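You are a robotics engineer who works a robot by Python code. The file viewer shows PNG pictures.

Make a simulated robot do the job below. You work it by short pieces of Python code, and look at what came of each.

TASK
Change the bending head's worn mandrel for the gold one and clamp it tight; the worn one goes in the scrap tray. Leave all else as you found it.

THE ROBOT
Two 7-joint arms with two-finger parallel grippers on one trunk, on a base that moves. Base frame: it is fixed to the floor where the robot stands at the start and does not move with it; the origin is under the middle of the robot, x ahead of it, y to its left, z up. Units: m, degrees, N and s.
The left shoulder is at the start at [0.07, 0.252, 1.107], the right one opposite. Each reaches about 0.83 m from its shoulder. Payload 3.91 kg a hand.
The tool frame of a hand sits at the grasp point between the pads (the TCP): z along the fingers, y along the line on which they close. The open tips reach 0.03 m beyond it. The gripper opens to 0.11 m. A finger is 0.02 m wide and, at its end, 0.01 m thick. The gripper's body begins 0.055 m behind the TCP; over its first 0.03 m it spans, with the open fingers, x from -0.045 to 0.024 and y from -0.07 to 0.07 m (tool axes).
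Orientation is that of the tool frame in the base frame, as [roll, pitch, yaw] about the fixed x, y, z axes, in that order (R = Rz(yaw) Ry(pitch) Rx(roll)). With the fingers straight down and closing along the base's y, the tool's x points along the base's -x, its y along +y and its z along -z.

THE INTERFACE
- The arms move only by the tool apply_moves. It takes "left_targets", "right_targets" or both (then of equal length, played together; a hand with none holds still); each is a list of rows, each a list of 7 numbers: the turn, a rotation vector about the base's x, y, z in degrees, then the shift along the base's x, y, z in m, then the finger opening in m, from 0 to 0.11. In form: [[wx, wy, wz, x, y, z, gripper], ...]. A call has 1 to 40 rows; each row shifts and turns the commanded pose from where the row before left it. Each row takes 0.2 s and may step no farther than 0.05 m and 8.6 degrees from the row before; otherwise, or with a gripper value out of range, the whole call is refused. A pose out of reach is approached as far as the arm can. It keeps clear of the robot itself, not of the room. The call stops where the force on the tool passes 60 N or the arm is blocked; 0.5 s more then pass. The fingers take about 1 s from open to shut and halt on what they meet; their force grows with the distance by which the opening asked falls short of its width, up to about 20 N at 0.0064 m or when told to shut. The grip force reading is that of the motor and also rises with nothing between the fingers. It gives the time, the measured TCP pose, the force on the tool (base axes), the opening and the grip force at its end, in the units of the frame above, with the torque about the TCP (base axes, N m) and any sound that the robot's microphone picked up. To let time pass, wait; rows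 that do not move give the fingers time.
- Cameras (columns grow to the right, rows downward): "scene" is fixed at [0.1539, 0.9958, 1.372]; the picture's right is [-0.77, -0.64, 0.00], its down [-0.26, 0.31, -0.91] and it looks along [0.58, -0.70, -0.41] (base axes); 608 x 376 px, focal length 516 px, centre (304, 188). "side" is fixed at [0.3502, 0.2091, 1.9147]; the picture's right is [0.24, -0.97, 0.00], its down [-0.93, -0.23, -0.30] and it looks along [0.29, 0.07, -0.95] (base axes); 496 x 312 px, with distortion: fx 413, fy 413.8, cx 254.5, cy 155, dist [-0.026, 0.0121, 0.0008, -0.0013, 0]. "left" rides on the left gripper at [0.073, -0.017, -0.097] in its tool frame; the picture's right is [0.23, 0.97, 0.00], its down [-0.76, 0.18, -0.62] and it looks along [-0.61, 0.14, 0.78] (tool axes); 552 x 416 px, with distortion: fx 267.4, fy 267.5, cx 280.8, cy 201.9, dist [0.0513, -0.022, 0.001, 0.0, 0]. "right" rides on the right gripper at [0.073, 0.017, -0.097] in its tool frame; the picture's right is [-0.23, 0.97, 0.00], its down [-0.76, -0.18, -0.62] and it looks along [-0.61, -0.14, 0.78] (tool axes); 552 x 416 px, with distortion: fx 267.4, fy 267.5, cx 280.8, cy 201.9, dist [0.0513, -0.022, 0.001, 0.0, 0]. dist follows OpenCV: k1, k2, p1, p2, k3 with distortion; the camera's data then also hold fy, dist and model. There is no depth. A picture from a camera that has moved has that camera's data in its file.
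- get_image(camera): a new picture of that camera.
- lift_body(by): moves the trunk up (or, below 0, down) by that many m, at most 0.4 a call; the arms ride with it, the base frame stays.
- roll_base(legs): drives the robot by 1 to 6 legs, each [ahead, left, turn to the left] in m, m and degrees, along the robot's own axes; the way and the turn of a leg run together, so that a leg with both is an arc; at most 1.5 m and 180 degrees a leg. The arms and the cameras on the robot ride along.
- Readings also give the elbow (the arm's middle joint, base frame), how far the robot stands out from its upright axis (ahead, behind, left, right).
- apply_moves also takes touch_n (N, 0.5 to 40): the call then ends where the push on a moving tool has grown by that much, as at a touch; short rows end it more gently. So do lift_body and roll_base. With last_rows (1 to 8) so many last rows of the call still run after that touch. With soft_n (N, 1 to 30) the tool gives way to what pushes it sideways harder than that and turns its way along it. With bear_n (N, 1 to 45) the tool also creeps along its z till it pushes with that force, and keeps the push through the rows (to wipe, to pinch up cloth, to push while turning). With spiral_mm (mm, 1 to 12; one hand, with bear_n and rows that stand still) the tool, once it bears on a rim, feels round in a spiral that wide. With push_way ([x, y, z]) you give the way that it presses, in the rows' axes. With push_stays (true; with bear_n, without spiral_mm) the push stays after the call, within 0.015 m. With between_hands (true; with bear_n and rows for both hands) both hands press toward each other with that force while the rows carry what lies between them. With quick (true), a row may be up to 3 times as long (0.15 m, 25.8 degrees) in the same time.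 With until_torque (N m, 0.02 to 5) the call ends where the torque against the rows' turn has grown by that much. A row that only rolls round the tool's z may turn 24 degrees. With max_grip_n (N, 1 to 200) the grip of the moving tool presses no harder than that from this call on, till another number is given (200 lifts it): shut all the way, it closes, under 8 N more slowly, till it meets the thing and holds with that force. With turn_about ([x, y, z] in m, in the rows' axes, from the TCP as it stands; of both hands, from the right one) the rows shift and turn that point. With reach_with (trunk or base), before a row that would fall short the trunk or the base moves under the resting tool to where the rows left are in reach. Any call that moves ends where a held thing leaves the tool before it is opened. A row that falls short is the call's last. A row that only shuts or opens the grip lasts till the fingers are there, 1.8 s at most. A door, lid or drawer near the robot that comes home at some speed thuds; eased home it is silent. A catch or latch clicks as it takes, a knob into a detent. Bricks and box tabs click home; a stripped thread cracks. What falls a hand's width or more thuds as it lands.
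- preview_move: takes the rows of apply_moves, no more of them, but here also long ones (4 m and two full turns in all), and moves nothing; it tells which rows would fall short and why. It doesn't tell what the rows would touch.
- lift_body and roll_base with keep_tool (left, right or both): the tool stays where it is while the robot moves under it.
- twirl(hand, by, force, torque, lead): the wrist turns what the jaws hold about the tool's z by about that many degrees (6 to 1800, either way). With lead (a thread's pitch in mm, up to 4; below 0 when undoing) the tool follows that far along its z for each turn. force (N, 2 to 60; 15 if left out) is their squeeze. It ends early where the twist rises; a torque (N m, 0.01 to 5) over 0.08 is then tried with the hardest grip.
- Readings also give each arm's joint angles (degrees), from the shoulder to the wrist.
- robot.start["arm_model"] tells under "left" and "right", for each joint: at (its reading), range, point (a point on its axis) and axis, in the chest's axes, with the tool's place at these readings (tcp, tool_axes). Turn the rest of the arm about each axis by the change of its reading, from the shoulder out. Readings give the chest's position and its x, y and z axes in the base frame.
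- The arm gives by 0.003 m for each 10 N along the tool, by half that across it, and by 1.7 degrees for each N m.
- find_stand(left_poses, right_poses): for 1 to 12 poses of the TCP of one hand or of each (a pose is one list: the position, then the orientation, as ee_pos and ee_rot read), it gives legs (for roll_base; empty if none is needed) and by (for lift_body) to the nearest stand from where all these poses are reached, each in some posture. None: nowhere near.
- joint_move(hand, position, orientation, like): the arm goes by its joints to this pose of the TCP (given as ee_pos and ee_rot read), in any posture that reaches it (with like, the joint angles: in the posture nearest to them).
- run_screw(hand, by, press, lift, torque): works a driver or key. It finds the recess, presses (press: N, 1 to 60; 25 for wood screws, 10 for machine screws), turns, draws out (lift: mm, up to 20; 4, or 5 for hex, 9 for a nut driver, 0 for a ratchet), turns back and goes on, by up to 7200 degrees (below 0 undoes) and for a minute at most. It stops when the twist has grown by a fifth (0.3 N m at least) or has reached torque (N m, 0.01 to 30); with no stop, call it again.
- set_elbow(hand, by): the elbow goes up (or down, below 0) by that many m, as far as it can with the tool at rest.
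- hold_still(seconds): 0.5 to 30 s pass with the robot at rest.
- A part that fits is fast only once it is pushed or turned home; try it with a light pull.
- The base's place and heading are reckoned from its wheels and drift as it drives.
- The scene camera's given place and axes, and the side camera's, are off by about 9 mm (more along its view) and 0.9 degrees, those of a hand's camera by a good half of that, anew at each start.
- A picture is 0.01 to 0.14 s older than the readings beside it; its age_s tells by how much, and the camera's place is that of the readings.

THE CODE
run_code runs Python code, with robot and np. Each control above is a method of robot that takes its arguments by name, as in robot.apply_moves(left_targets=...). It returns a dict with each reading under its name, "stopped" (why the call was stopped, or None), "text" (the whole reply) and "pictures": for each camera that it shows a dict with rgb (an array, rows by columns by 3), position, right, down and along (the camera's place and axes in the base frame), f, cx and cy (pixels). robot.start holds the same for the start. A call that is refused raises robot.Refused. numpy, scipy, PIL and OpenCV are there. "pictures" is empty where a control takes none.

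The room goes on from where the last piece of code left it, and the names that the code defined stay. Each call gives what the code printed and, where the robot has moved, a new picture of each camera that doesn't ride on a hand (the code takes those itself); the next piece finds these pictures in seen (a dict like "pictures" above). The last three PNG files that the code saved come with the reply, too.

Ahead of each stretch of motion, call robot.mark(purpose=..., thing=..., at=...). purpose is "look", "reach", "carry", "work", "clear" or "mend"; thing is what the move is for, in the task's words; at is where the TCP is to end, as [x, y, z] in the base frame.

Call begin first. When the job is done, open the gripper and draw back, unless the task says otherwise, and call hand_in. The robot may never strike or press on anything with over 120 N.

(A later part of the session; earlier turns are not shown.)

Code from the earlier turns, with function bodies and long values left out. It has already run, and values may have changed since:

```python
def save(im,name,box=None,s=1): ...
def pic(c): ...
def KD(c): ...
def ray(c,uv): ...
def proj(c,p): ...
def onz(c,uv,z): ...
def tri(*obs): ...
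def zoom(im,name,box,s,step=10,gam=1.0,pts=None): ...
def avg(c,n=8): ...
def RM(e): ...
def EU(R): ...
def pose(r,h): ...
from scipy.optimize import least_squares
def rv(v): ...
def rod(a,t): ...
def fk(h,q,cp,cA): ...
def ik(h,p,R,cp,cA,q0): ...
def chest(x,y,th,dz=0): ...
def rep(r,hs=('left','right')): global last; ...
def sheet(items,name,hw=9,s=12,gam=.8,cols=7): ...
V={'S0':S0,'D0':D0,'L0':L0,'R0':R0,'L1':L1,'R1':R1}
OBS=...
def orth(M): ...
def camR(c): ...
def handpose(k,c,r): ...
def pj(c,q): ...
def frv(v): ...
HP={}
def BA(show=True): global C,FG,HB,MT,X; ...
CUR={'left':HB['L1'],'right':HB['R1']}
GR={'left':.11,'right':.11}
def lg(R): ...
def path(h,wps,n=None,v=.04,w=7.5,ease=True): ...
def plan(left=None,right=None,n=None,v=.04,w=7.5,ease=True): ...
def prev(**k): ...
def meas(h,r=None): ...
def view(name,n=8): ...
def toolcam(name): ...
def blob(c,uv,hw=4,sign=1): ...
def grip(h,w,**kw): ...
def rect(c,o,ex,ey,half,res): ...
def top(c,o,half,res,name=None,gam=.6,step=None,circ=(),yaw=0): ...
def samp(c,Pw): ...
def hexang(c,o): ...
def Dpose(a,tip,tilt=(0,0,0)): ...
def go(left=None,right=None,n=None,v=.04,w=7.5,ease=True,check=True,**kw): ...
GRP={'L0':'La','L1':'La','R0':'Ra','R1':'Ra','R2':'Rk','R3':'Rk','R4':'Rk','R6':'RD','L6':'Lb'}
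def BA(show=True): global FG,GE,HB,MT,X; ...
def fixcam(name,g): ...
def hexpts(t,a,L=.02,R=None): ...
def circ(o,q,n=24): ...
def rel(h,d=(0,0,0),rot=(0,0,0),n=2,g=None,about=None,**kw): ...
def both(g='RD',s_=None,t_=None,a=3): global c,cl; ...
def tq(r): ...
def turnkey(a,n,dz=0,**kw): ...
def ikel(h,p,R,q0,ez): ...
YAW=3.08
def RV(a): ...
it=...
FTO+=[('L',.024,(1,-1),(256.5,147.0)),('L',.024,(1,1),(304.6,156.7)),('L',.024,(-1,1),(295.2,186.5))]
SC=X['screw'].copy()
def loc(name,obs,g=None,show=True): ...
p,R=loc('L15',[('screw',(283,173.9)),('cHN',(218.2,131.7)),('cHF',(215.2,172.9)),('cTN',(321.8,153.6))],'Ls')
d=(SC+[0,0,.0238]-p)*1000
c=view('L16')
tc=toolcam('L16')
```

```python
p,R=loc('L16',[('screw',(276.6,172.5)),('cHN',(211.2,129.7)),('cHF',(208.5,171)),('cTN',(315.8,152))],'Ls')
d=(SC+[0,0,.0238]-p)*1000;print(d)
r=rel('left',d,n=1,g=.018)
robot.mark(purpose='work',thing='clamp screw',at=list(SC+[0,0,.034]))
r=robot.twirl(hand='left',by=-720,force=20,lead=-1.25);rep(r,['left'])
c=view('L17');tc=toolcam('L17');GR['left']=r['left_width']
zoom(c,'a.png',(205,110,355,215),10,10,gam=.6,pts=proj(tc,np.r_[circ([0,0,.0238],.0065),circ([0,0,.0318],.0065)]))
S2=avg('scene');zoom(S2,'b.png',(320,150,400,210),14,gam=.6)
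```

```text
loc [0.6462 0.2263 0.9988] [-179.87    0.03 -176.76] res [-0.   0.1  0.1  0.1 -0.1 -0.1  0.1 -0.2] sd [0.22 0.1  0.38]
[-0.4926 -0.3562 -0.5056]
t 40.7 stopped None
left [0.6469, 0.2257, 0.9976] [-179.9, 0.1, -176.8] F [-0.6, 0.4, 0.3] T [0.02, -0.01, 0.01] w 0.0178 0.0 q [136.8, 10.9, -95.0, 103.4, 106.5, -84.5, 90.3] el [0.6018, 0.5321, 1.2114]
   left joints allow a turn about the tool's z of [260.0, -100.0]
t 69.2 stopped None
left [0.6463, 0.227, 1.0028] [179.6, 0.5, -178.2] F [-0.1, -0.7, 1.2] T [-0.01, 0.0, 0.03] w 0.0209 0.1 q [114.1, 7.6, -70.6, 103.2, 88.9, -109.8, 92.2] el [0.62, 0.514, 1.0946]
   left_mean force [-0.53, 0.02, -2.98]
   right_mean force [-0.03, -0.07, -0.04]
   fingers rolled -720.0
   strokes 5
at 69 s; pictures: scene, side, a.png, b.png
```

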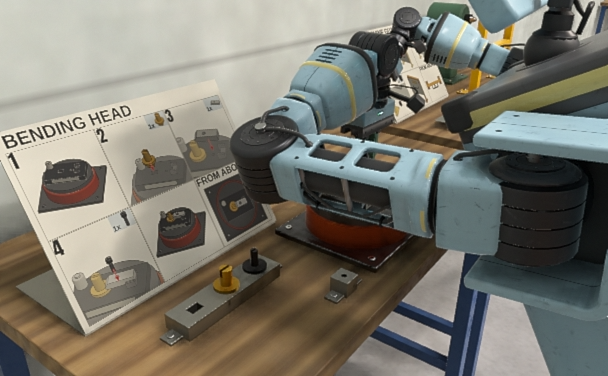

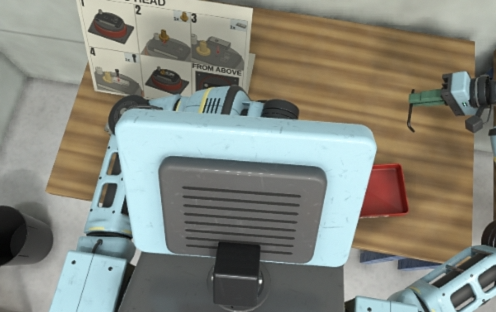

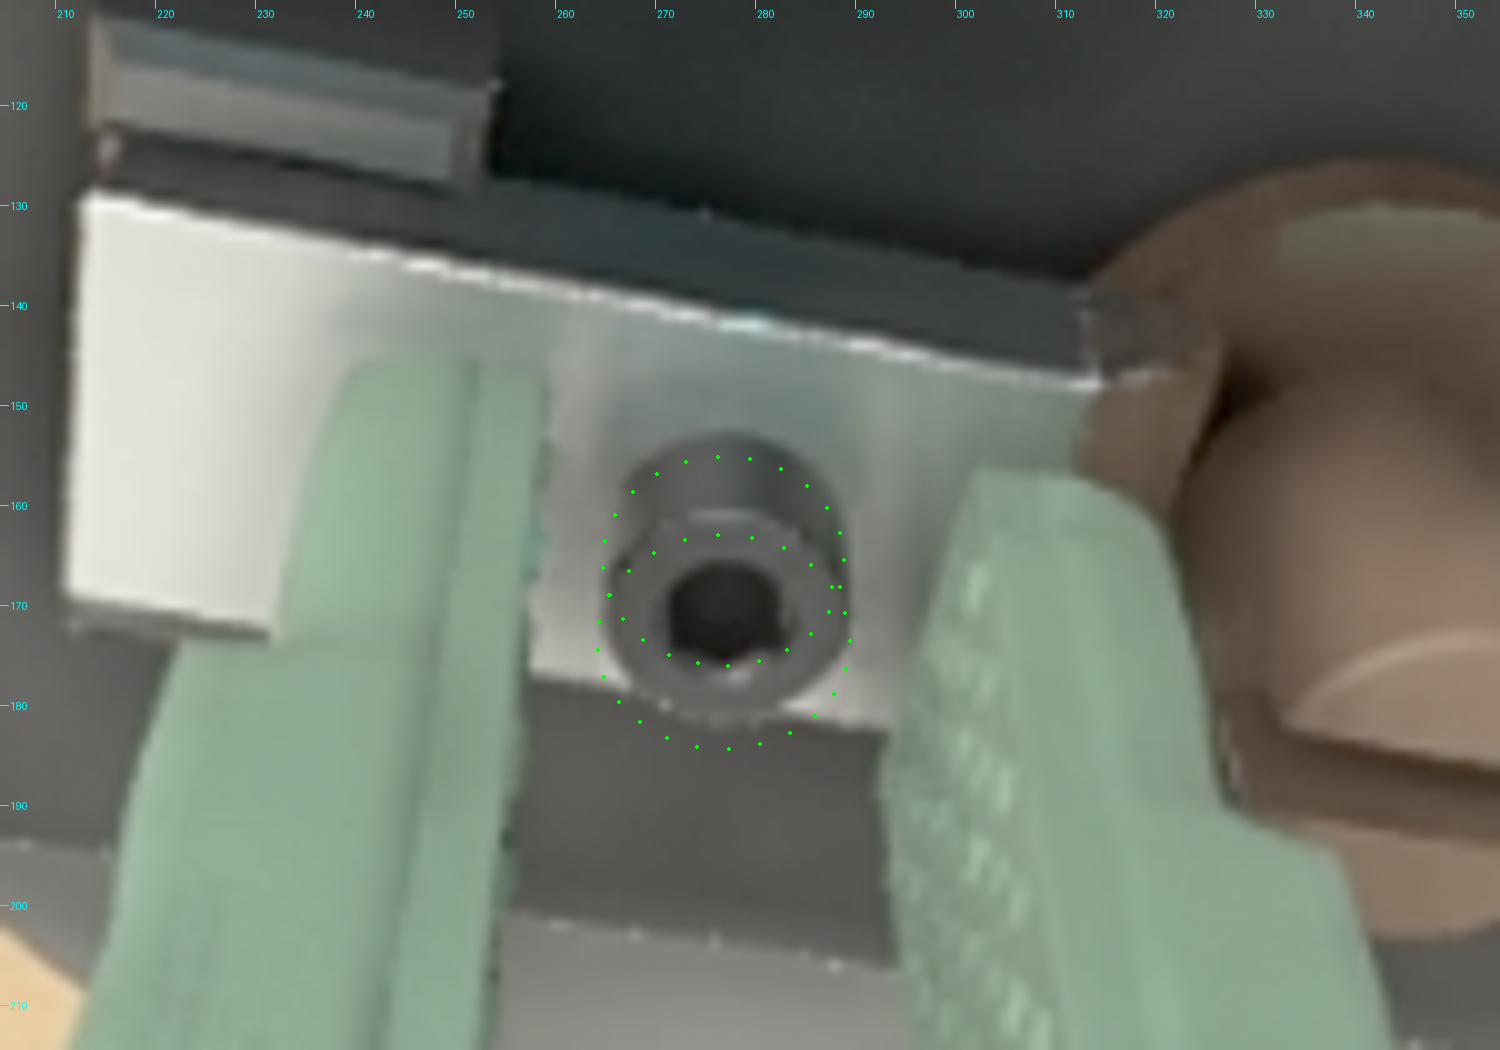

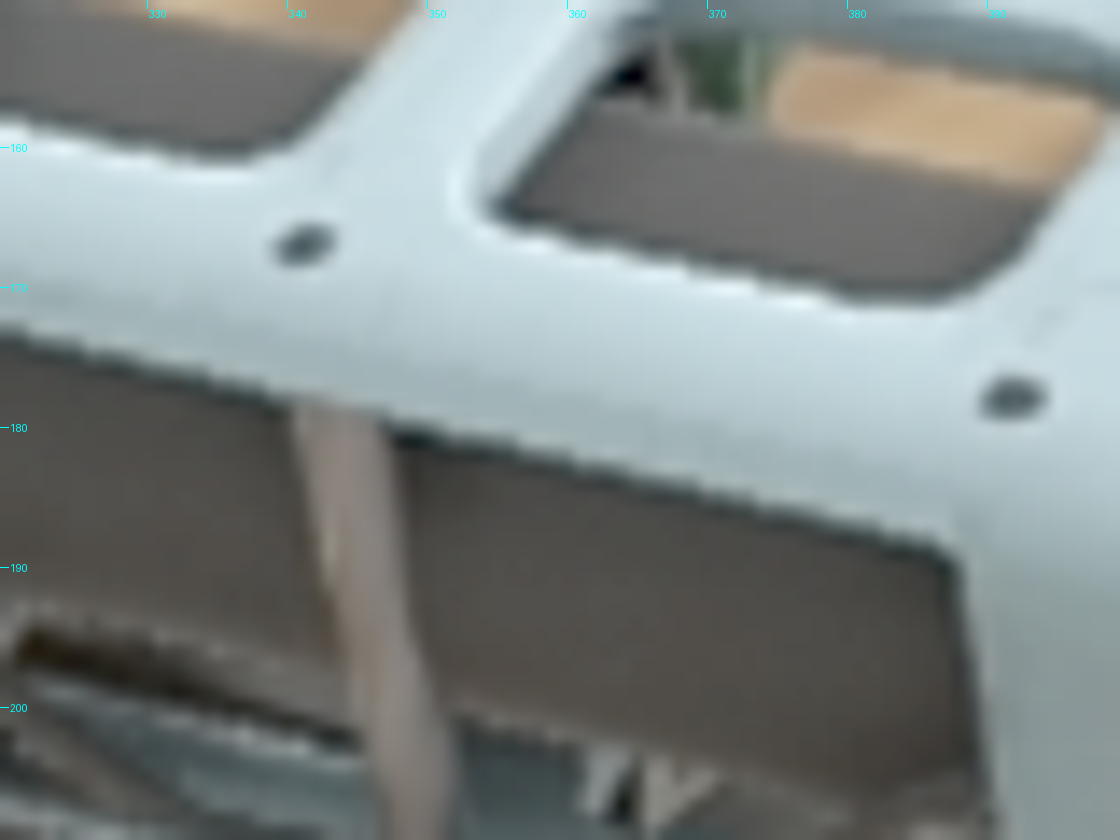

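```python
print(r['text'])
p,R=loc('L17',[('cHN',(212.6,128.3)),('cHF',(210.8,168.7)),('cTN',(314.7,147.8))],'Ls')
def onaxis(c,uv,xy):
    o,d=ray(c,uv);t=((np.array(xy[:2])-o[:2])@d[:2])/(d[:2]@d[:2]);return o+t*d
h=onaxis(C['L17'],(277.1,170.8),SC);print(h,(h-SC)*1000,(p-h)*1000)
```

```text
clock: 69.2
left_ee_pos: [0.6463, 0.227, 1.0028]
left_ee_rot: [179.6, 0.5, -178.2]
left_ft_force: [-0.1, -0.7, 1.2]
left_mean force: [-0.53, 0.02, -2.98]
left_ft_torque: [-0.01, 0.0, 0.03]
left_width: 0.0209
left_finger_force: 0.1
left_joint angles: [114.1, 7.6, -70.6, 103.2, 88.9, -109.8, 92.2]
left_elbow: [0.62, 0.514, 1.0946]
right_ee_pos: [0.8313, -0.0808, 1.0578]
right_ee_rot: [130.2, 0.3, -179.7]
right_ft_force: [0.3, -0.8, 0.1]
right_mean force: [-0.03, -0.07, -0.04]
right_ft_torque: [0.03, -0.01, 0.01]
right_width: 0.006
right_finger_force: 20.1
right_joint angles: [111.5, 57.9, -64.7, 72.4, 127.4, -89.0, 22.7]
right_elbow: [0.5371, -0.2793, 1.0954]
trunk travel left (down, up): [-0.374, 0.141]
robot x, y, heading: [0.2374, 0.2209, 4.1]
stands out: [0.617, 0.3, 0.332, 0.591]
chest position: [0.2841, 0.2225, 1.1204]
chest axes: [[0.8725, 0.0608, -0.4849], [-0.0695, 0.9976, 0.0], [0.4837, 0.0337, 0.8746]]
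fingers rolled: -720.0
strokes: 5
loc [0.6456 0.2257 1.0035] [ 179.6     0.37 -178.17] res [-0.   0.3 -0.1  0.1  0.1 -0.4] sd [0.25 0.11 0.43]
[0.6457 0.226  0.9767] [-0.02    0.0739  2.1496] [-0.0667 -0.2985 26.7983]
at 69 s; pictures: none, as the robot has not moved
```

```python
r=rel('left',(0,.2,-4.7),rot=(-.35,.35,0),n=1,g=.018)
r=robot.twirl(hand='left',by=-1080,force=20,lead=-1.25);rep(r,['left'])
c=view('L18');tc=toolcam('L18');GR['left']=r['left_width'] if r['left_finger_force']<3 else 0
zoom(c,'a.png',(205,110,355,215),10,10,gam=.6,pts=proj(tc,np.r_[circ([0,0,.0238],.0065),circ([0,0,.0318],.0065)]))
```

```text
t 69.8 stopped None
left [0.6455, 0.2253, 0.9974] [-180.0, 0.2, -178.4] F [-0.1, 0.4, 0.5] T [0.02, -0.01, 0.02] w 0.018 0.1 q [115.0, 8.2, -72.2, 103.4, 89.8, -107.7, 92.2] el [0.6128, 0.5177, 1.0951]
   left joints allow a turn about the tool's z of [260.0, -80.0]
t 111.6 stopped it has come off its thread and is still held
left [0.6447, 0.2256, 1.0075] [179.6, 0.5, -177.4] F [-0.1, 0.1, 0.5] T [0.0, 0.0, 0.03] w 0.0118 20.4 q [113.9, 7.1, -69.4, 103.0, 88.8, -111.0, 93.2] el [0.6201, 0.5116, 1.0888]
   fingers rolled -1080.0
   strokes 7
at 112 s; pictures: scene, side, a.png
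```

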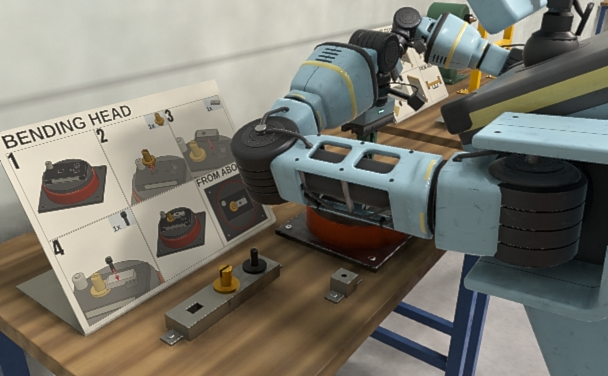

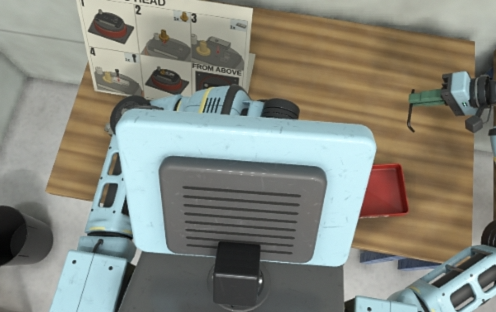

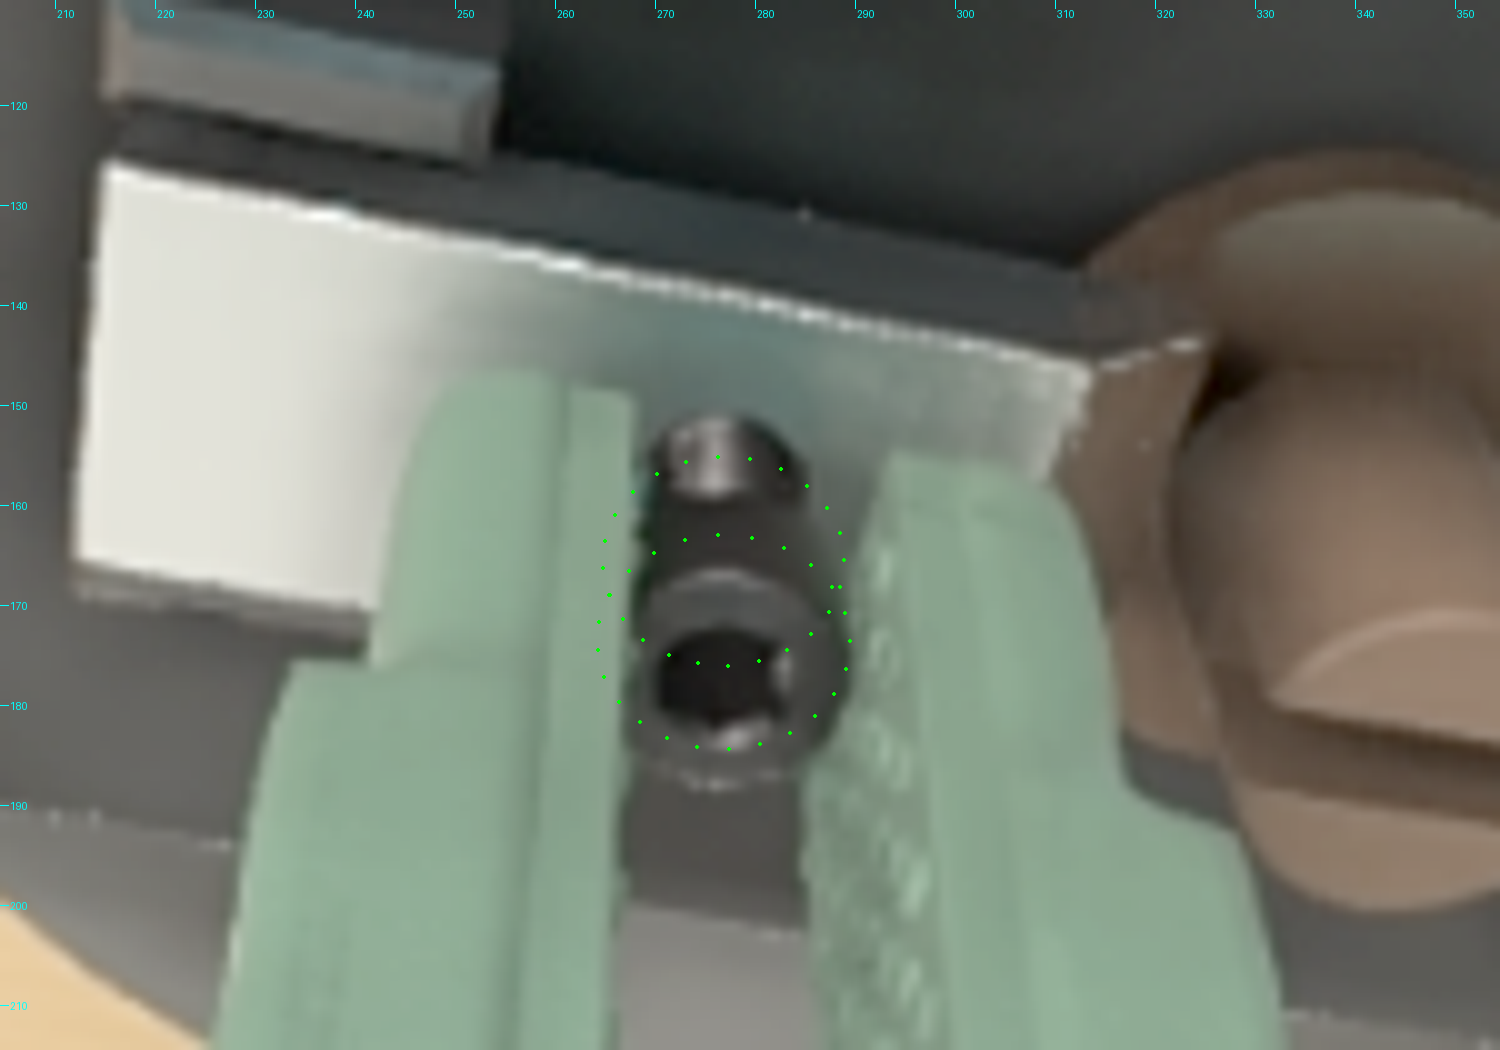

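```python
p,R=loc('L18',[('cHN',(214.6,125.3)),('cHF',(211.8,165.3)),('cTN',(313.8,146.2))],'Ls');print(onaxis(C['L18'],(276.8,177.6),SC))
CUR['left']=meas('left');HO=X['holder'].copy()
robot.mark(purpose='carry',thing='clamp screw',at=list(HO+[0,0,.031]))
p=CUR['left'][0]
r=go(left=[(p+[0,0,.022],None,None)],n=4,ease=False,touch_n=6)
if not r['stopped']:
    r=go(left=[(p+[-.005,.003,.05],None,None),([.575,.34,1.05],None,None),(HO+[0,-.003,.10],None,None),(HO+[0,0,.066],RV(YAW),None)],v=.035)
c=view('L19');tc=toolcam('L19')
zoom(c,'a.png',(205,90,355,205),10,10,gam=.6,pts=proj(tc,np.r_[circ([0,0,.020],.0065),circ([0,0,.053],.004)]))
```

```text
loc [0.6449 0.2256 1.0074] [ 179.58    0.32 -177.3 ] res [-0.1  0.5  0.   0.   0.1 -0.5] sd [0.25 0.12 0.45]
[0.6457 0.2259 0.9859]
t 113.0 stopped None
left [0.6463, 0.2263, 1.0276] [179.6, 0.5, -177.4] F [-0.7, 0.1, 0.2] T [0.02, 0.0, 0.02] w 0.0118 20.1 q [121.9, 8.7, -74.1, 101.8, 95.7, -105.8, 92.8] el [0.619, 0.5192, 1.1335]
   left joints allow a turn about the tool's z of [260.0, -80.0]
  off [ 0.9  1.4 -1.1] [-0.07 -0.01 -0.01]
t 115.7 stopped None
left [0.5457, 0.4304, 0.9542] [-179.9, 0.0, -177.1] F [0.0, 1.0, -0.2] T [-0.02, 0.03, -0.02] w 0.0118 20.5 q [119.2, 51.7, -82.5, 142.2, 96.2, -94.6, 89.7] el [0.4984, 0.7341, 1.1165]
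   left joints allow a turn about the tool's z of [260.0, -80.0]
  off [0.7 2.4 1.3] [-0.06  0.01 -0.12]
at 116 s; pictures: scene, side, a.png
```

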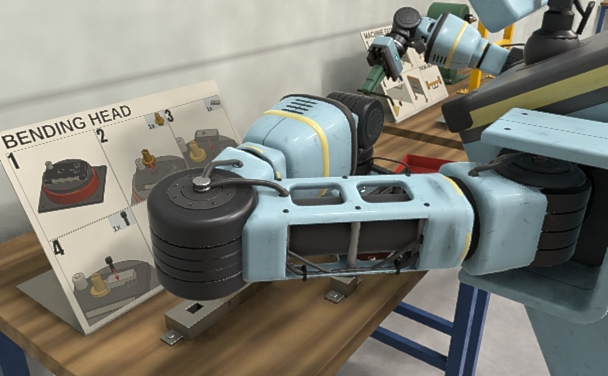

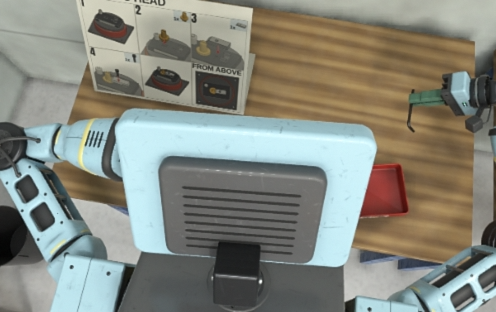

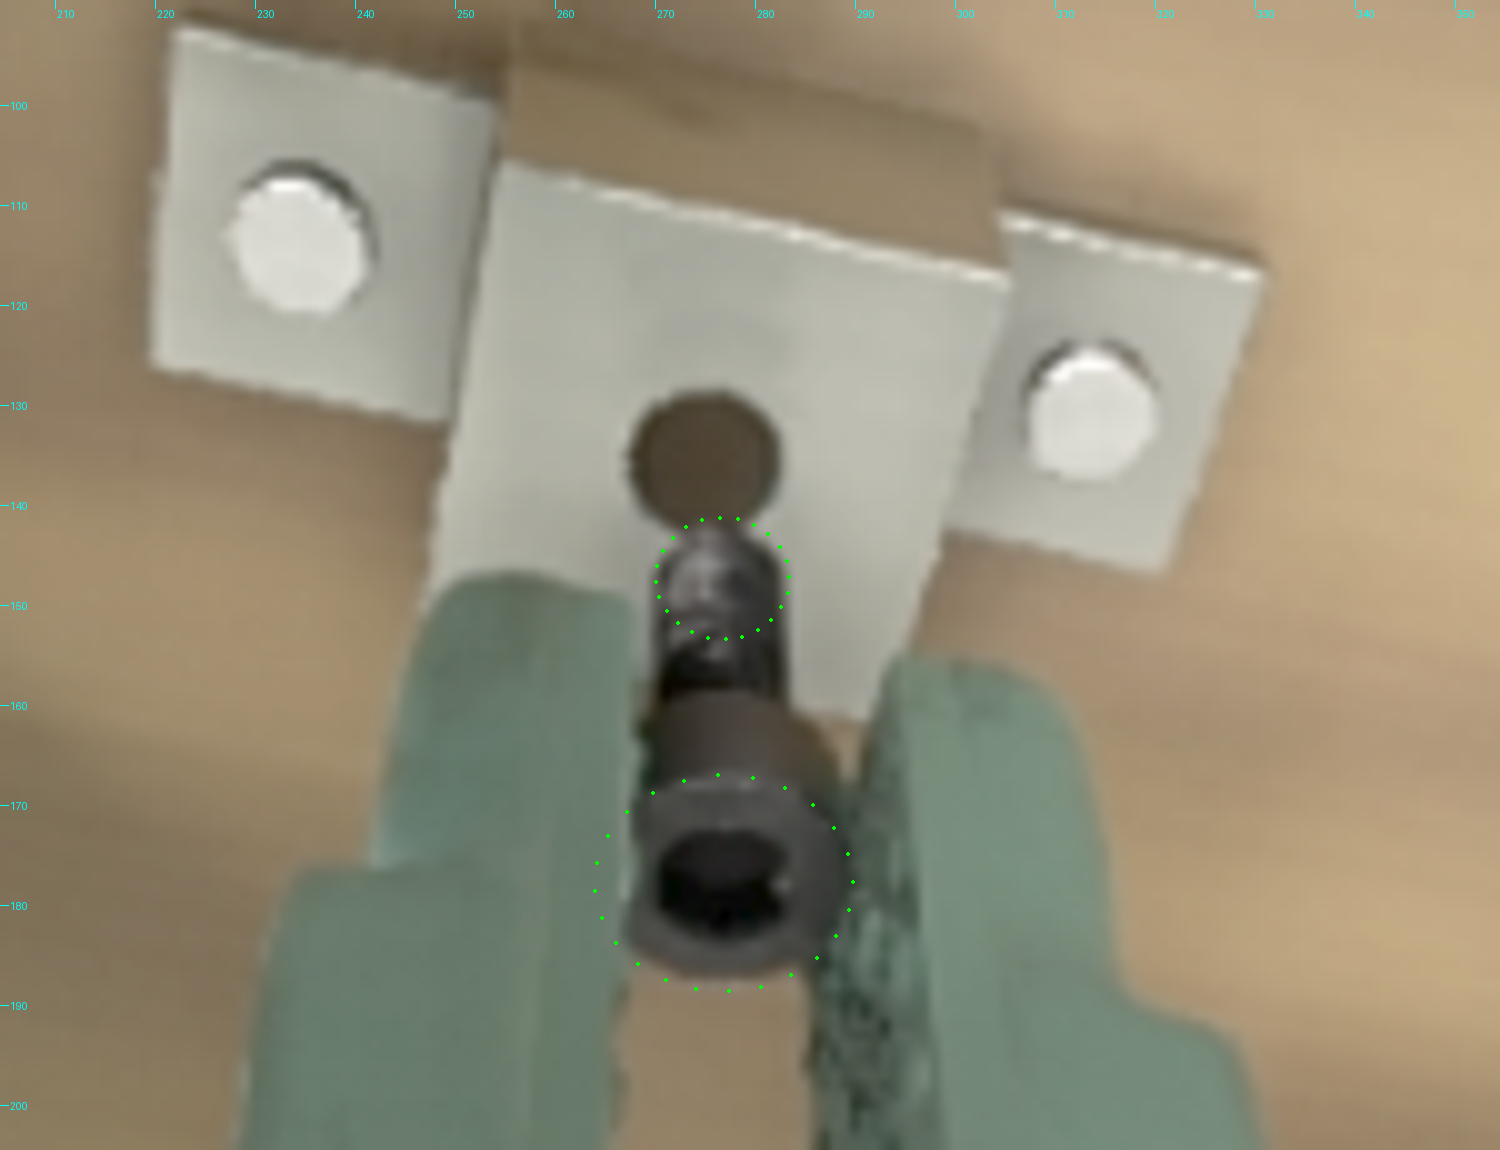

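```python
hc=[onz(C['L13'],uv,HO[2]) for uv in[(186.2,1),(225.9,11.2),(222.2,54.6),(186,46.3)]];print(np.array(hc)-HO)
Z=rv([0,0,YAW])
p,R=loc('L19',[('holder',(275,135.8)),(HO+Z@[-.015,-.015,0],(254.2,105.3)),(HO+Z@[-.015,.015,0],(305.6,117.2))],'Lh')
STIP=np.array([-.0009,0,.0545]);d=(HO-(p+R@STIP))*1000;print(d)
```

```text
[[-0.0148 -0.0162  0.    ]
 [-0.0173  0.0154  0.    ]
 [ 0.0151  0.0169  0.    ]
 [ 0.0177 -0.0146  0.    ]]
loc [0.5476 0.4312 0.9475] [-179.92    0.13 -177.  ] res [-0.2 -0.4  0.4  0.3 -0.2 -0. ] sd [0.38 0.18 0.94]
[-4.5076 -2.2828 -6.2315]
at 116 s; pictures: none, as the robot has not moved
```

```python
for k,s in(('hNR',(-1,-1)),('hNL',(-1,1)),('hFR',(1,-1)),('hFL',(1,1))): X[k]=HO+Z@[.016*s[0],.016*s[1],0]
p,R=loc('L19',[('holder',(275,135.8)),('hNR',(254.2,105.3)),('hNL',(305.6,117.2))],'Lh')
d=(HO-(p+R@STIP))*1000;print(d)
assert np.abs(d[:2]).max()<3.5 and d[2]<-9
r=rel('left',(d[0],d[1],d[2]+3),n=3)
c=view('L20');tc=toolcam('L20')
zoom(c,'a.png',(205,90,355,205),10,10,gam=.6,pts=proj(tc,np.r_[circ(STIP+[0,0,.003],.0048)]))
```

```text
loc [0.544  0.4303 0.9549] [-179.92    0.12 -177.  ] res [-0.2 -0.1 -0.   0.1  0.2 -0. ] sd [0.39 0.19 0.96]
[ -0.9583  -1.3872 -13.6767]
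t 116.6 stopped None
left [0.545, 0.4279, 0.9434] [179.9, 0.1, -177.0] F [-0.2, -1.5, 0.8] T [-0.03, 0.0, 0.0] w 0.0118 19.5 q [117.8, 51.1, -83.5, 142.5, 94.0, -94.0, 90.5] el [0.5026, 0.7324, 1.1096]
   left joints allow a turn about the tool's z of [260.0, -80.0]
at 117 s; pictures: scene, side, a.png
```

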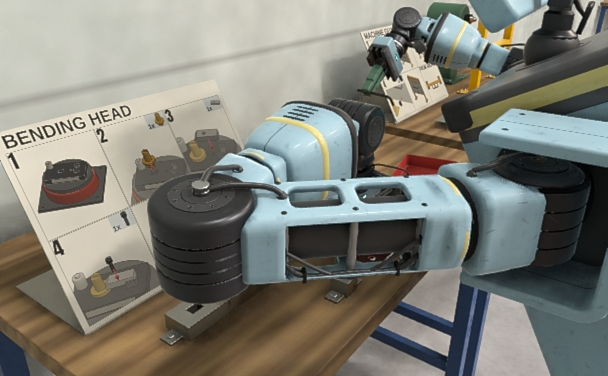

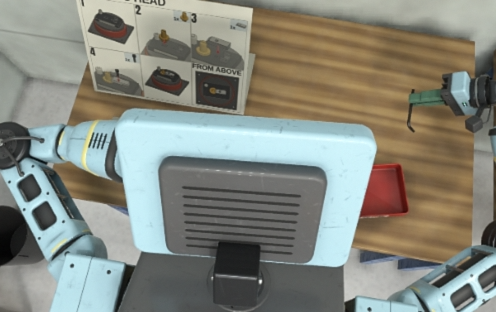

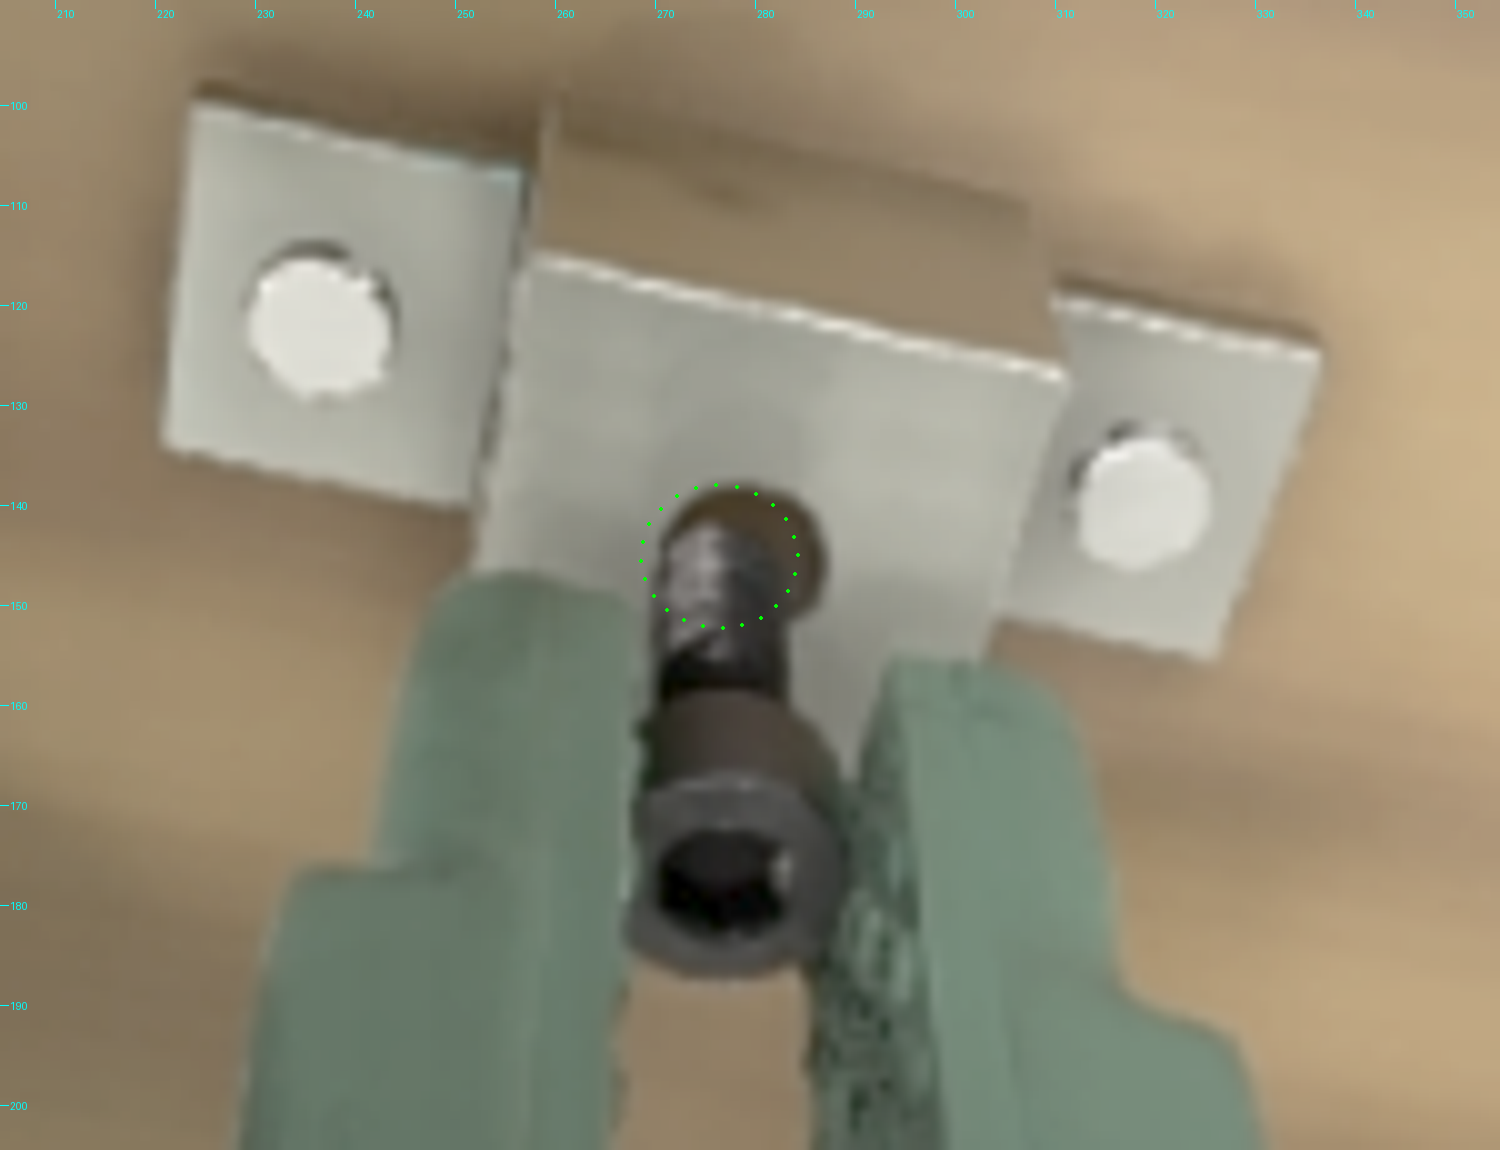

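```python
p,R=loc('L20',[('holder',(278.9,145.5)),('hNR',(257.1,114.2)),('hNL',(311.4,126.3))],'Lh')
d=(HO-(p+R@STIP));print(d*1000)
def down(h,d,steps,touch,g=None,**kw):
    g=GR[h] if g is None else g
    rows=[[0,0,0,float(d[0]),float(d[1]),-steps[0]/1000,g]]+[[0,0,0,0,0,-s/1000,g] for s in steps[1:]]
    r=robot.apply_moves(**{h+'_targets':rows},touch_n=touch,**kw);rep(r,[h]);CUR[h]=meas(h,r);GR[h]=g;return r
r=down('left',d,[.5,1.5,2,2,3,4,4,4,3,2,1.5,1,1],4)
c=view('L21');zoom(c,'a.png',(205,90,355,215),10,10,gam=.6)
```

```text
loc [0.5439 0.4277 0.9431] [ 179.97    0.17 -176.99] res [-0.3 -0.1  0.1  0.1  0.2  0. ] sd [0.38 0.18 0.87]
[-0.8667  1.1432 -1.8274]
t 119.4 stopped stopped in row 12 (left hand): the force on the tool changed by as much as was asked; the commanded pose now lies on the row's line, as far along as the tool got
left [0.5446, 0.4291, 0.9182] [180.0, 0.2, -177.0] F [0.0, 0.4, 0.4] T [0.02, 0.01, 0.01] w 0.0118 19.6 q [114.4, 51.8, -85.8, 142.9, 88.7, -92.7, 90.0] el [0.4984, 0.7333, 1.0958]
   left joints allow a turn about the tool's z of [260.0, -80.0]
   stopped in row 12 (left hand) the force on the tool changed by as much as was asked; the commanded pose now lies on the row's line, as far along as the tool got
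at 119 s; pictures: scene, side, a.png
```

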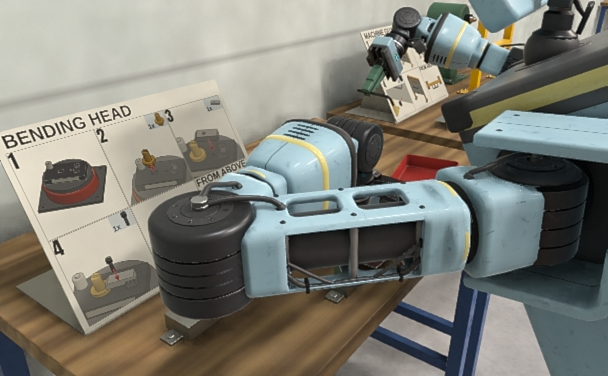

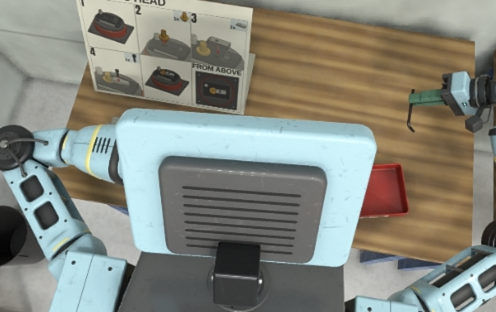

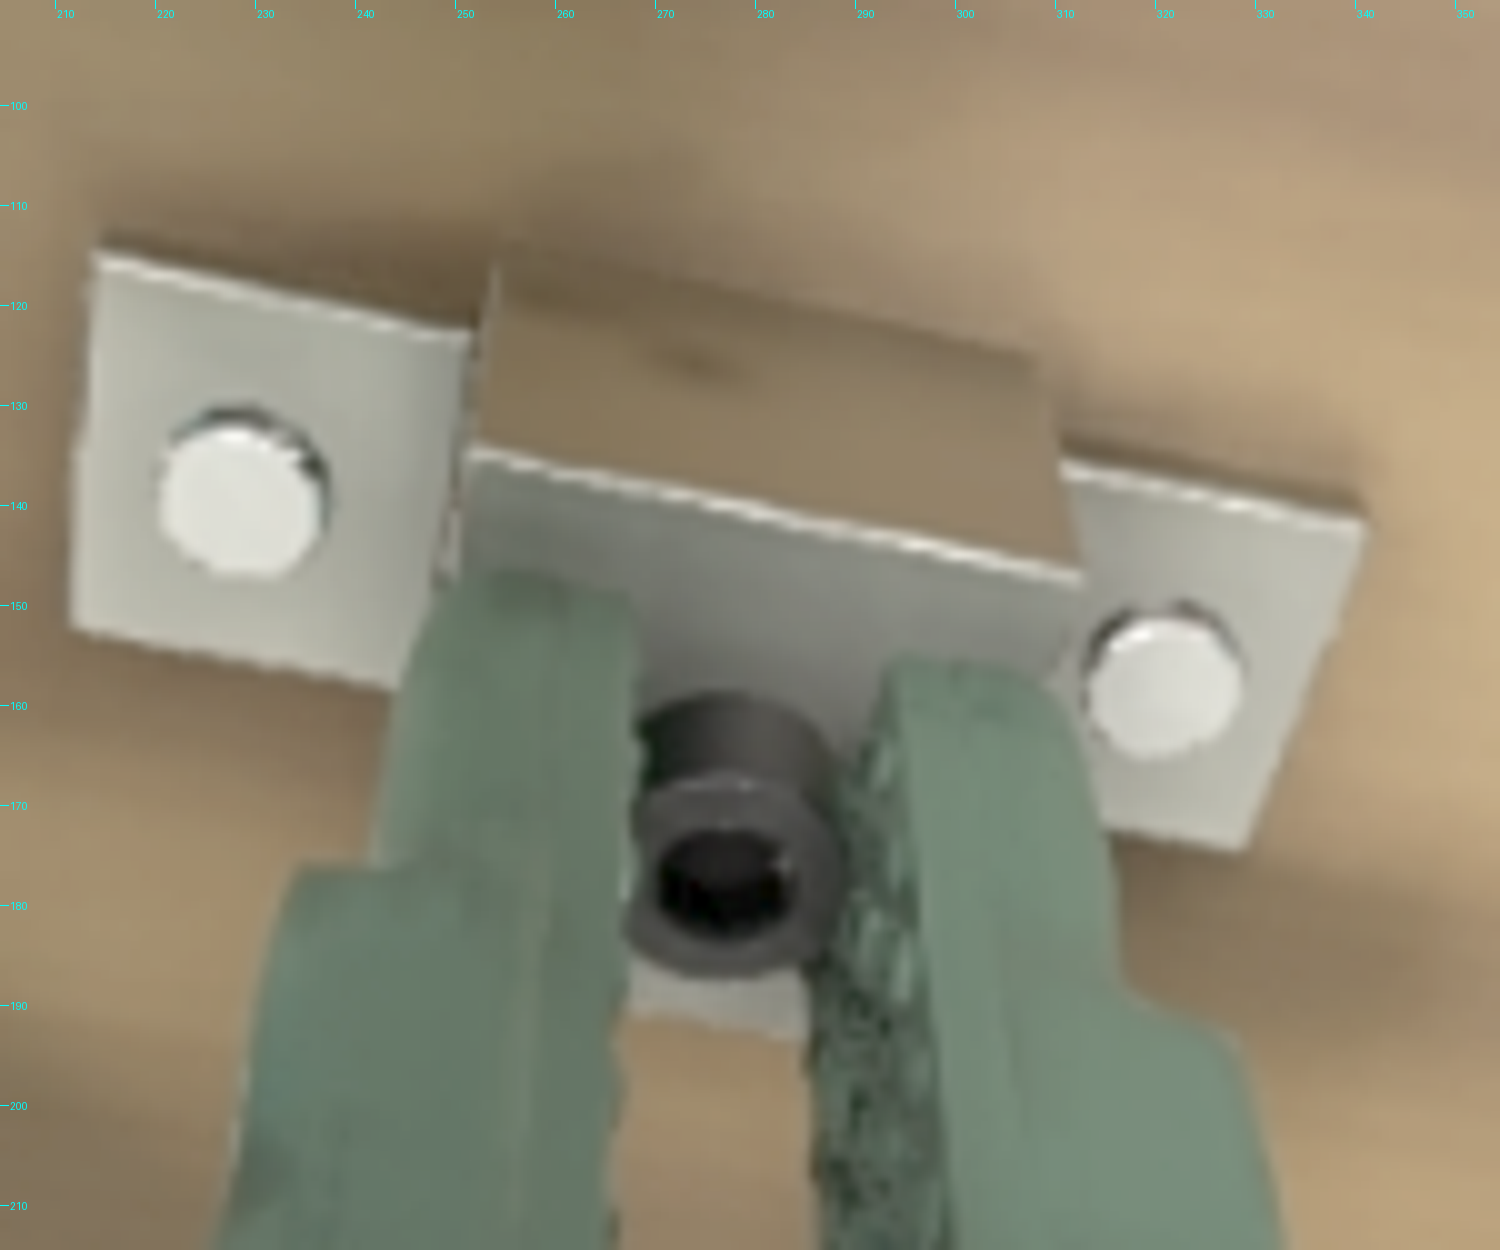

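```python
p,R=loc('L21',[('hNR',(251.3,133.7)),('hNL',(313,146.6))],'Lh');HPICK=(p,R)
robot.mark(purpose='clear',thing='clamp screw',at=list(p+[0,0,.05]))
r=grip('left',.024)
CUR['left']=(np.array([.5435,.429,.9178]),CUR['left'][1])
CG=SC+Z@[0,-.0015,0]+[0,0,.0135];R90=RV(YAW-90)
robot.mark(purpose='reach',thing='clamp',at=list(CG))
r=go(left=[(HO+[0,0,.07],None,.028),([.575,.37,1.04],RV(YAW-35),.036),(CG+[-.005,.01,.055],RV(YAW-82),.04),(CG+[0,0,.035],R90,.04)],w=8)
c=view('L22');save(c,'a.png',None,2.5)
zoom(c,'b.png',(195,10,375,220),6,10,gam=.6,pts=proj(c,[X[k] for k in('cHN','cHF','cTN','cTF','worn')]))
```

```text
loc [0.543  0.4292 0.919 ] [-179.93    0.18 -176.97] res [-0.1 -0.1  0.   0.1] sd [0.37 0.16 0.76]
t 120.0 stopped None
left [0.5445, 0.4291, 0.9182] [180.0, 0.2, -177.0] F [-0.7, 0.2, 1.0] T [-0.01, 0.04, -0.04] w 0.0238 0.2 q [114.4, 51.7, -85.8, 142.9, 88.7, -92.7, 90.0] el [0.4984, 0.7333, 1.0958]
   left_mean force [0.13, -0.09, 0.42]
   right_mean force [-0.05, 0.32, -0.05]
   left joints allow a turn about the tool's z of [260.0, -80.0]
t 123.5 stopped None
left [0.6468, 0.225, 1.0215] [-179.9, 0.0, 93.0] F [0.3, -0.3, 0.6] T [0.0, 0.02, 0.02] w 0.039 0.0 q [126.3, 9.9, -80.3, 101.8, 99.6, -99.2, 2.3] el [0.6126, 0.5277, 1.1603]
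   left joints allow a turn about the tool's z of [170.0, -190.0]
  off [-0.3  1.  -0.7] [ 0.02  0.14 -0.07]
at 123 s; pictures: scene, side, a.png, b.png
```

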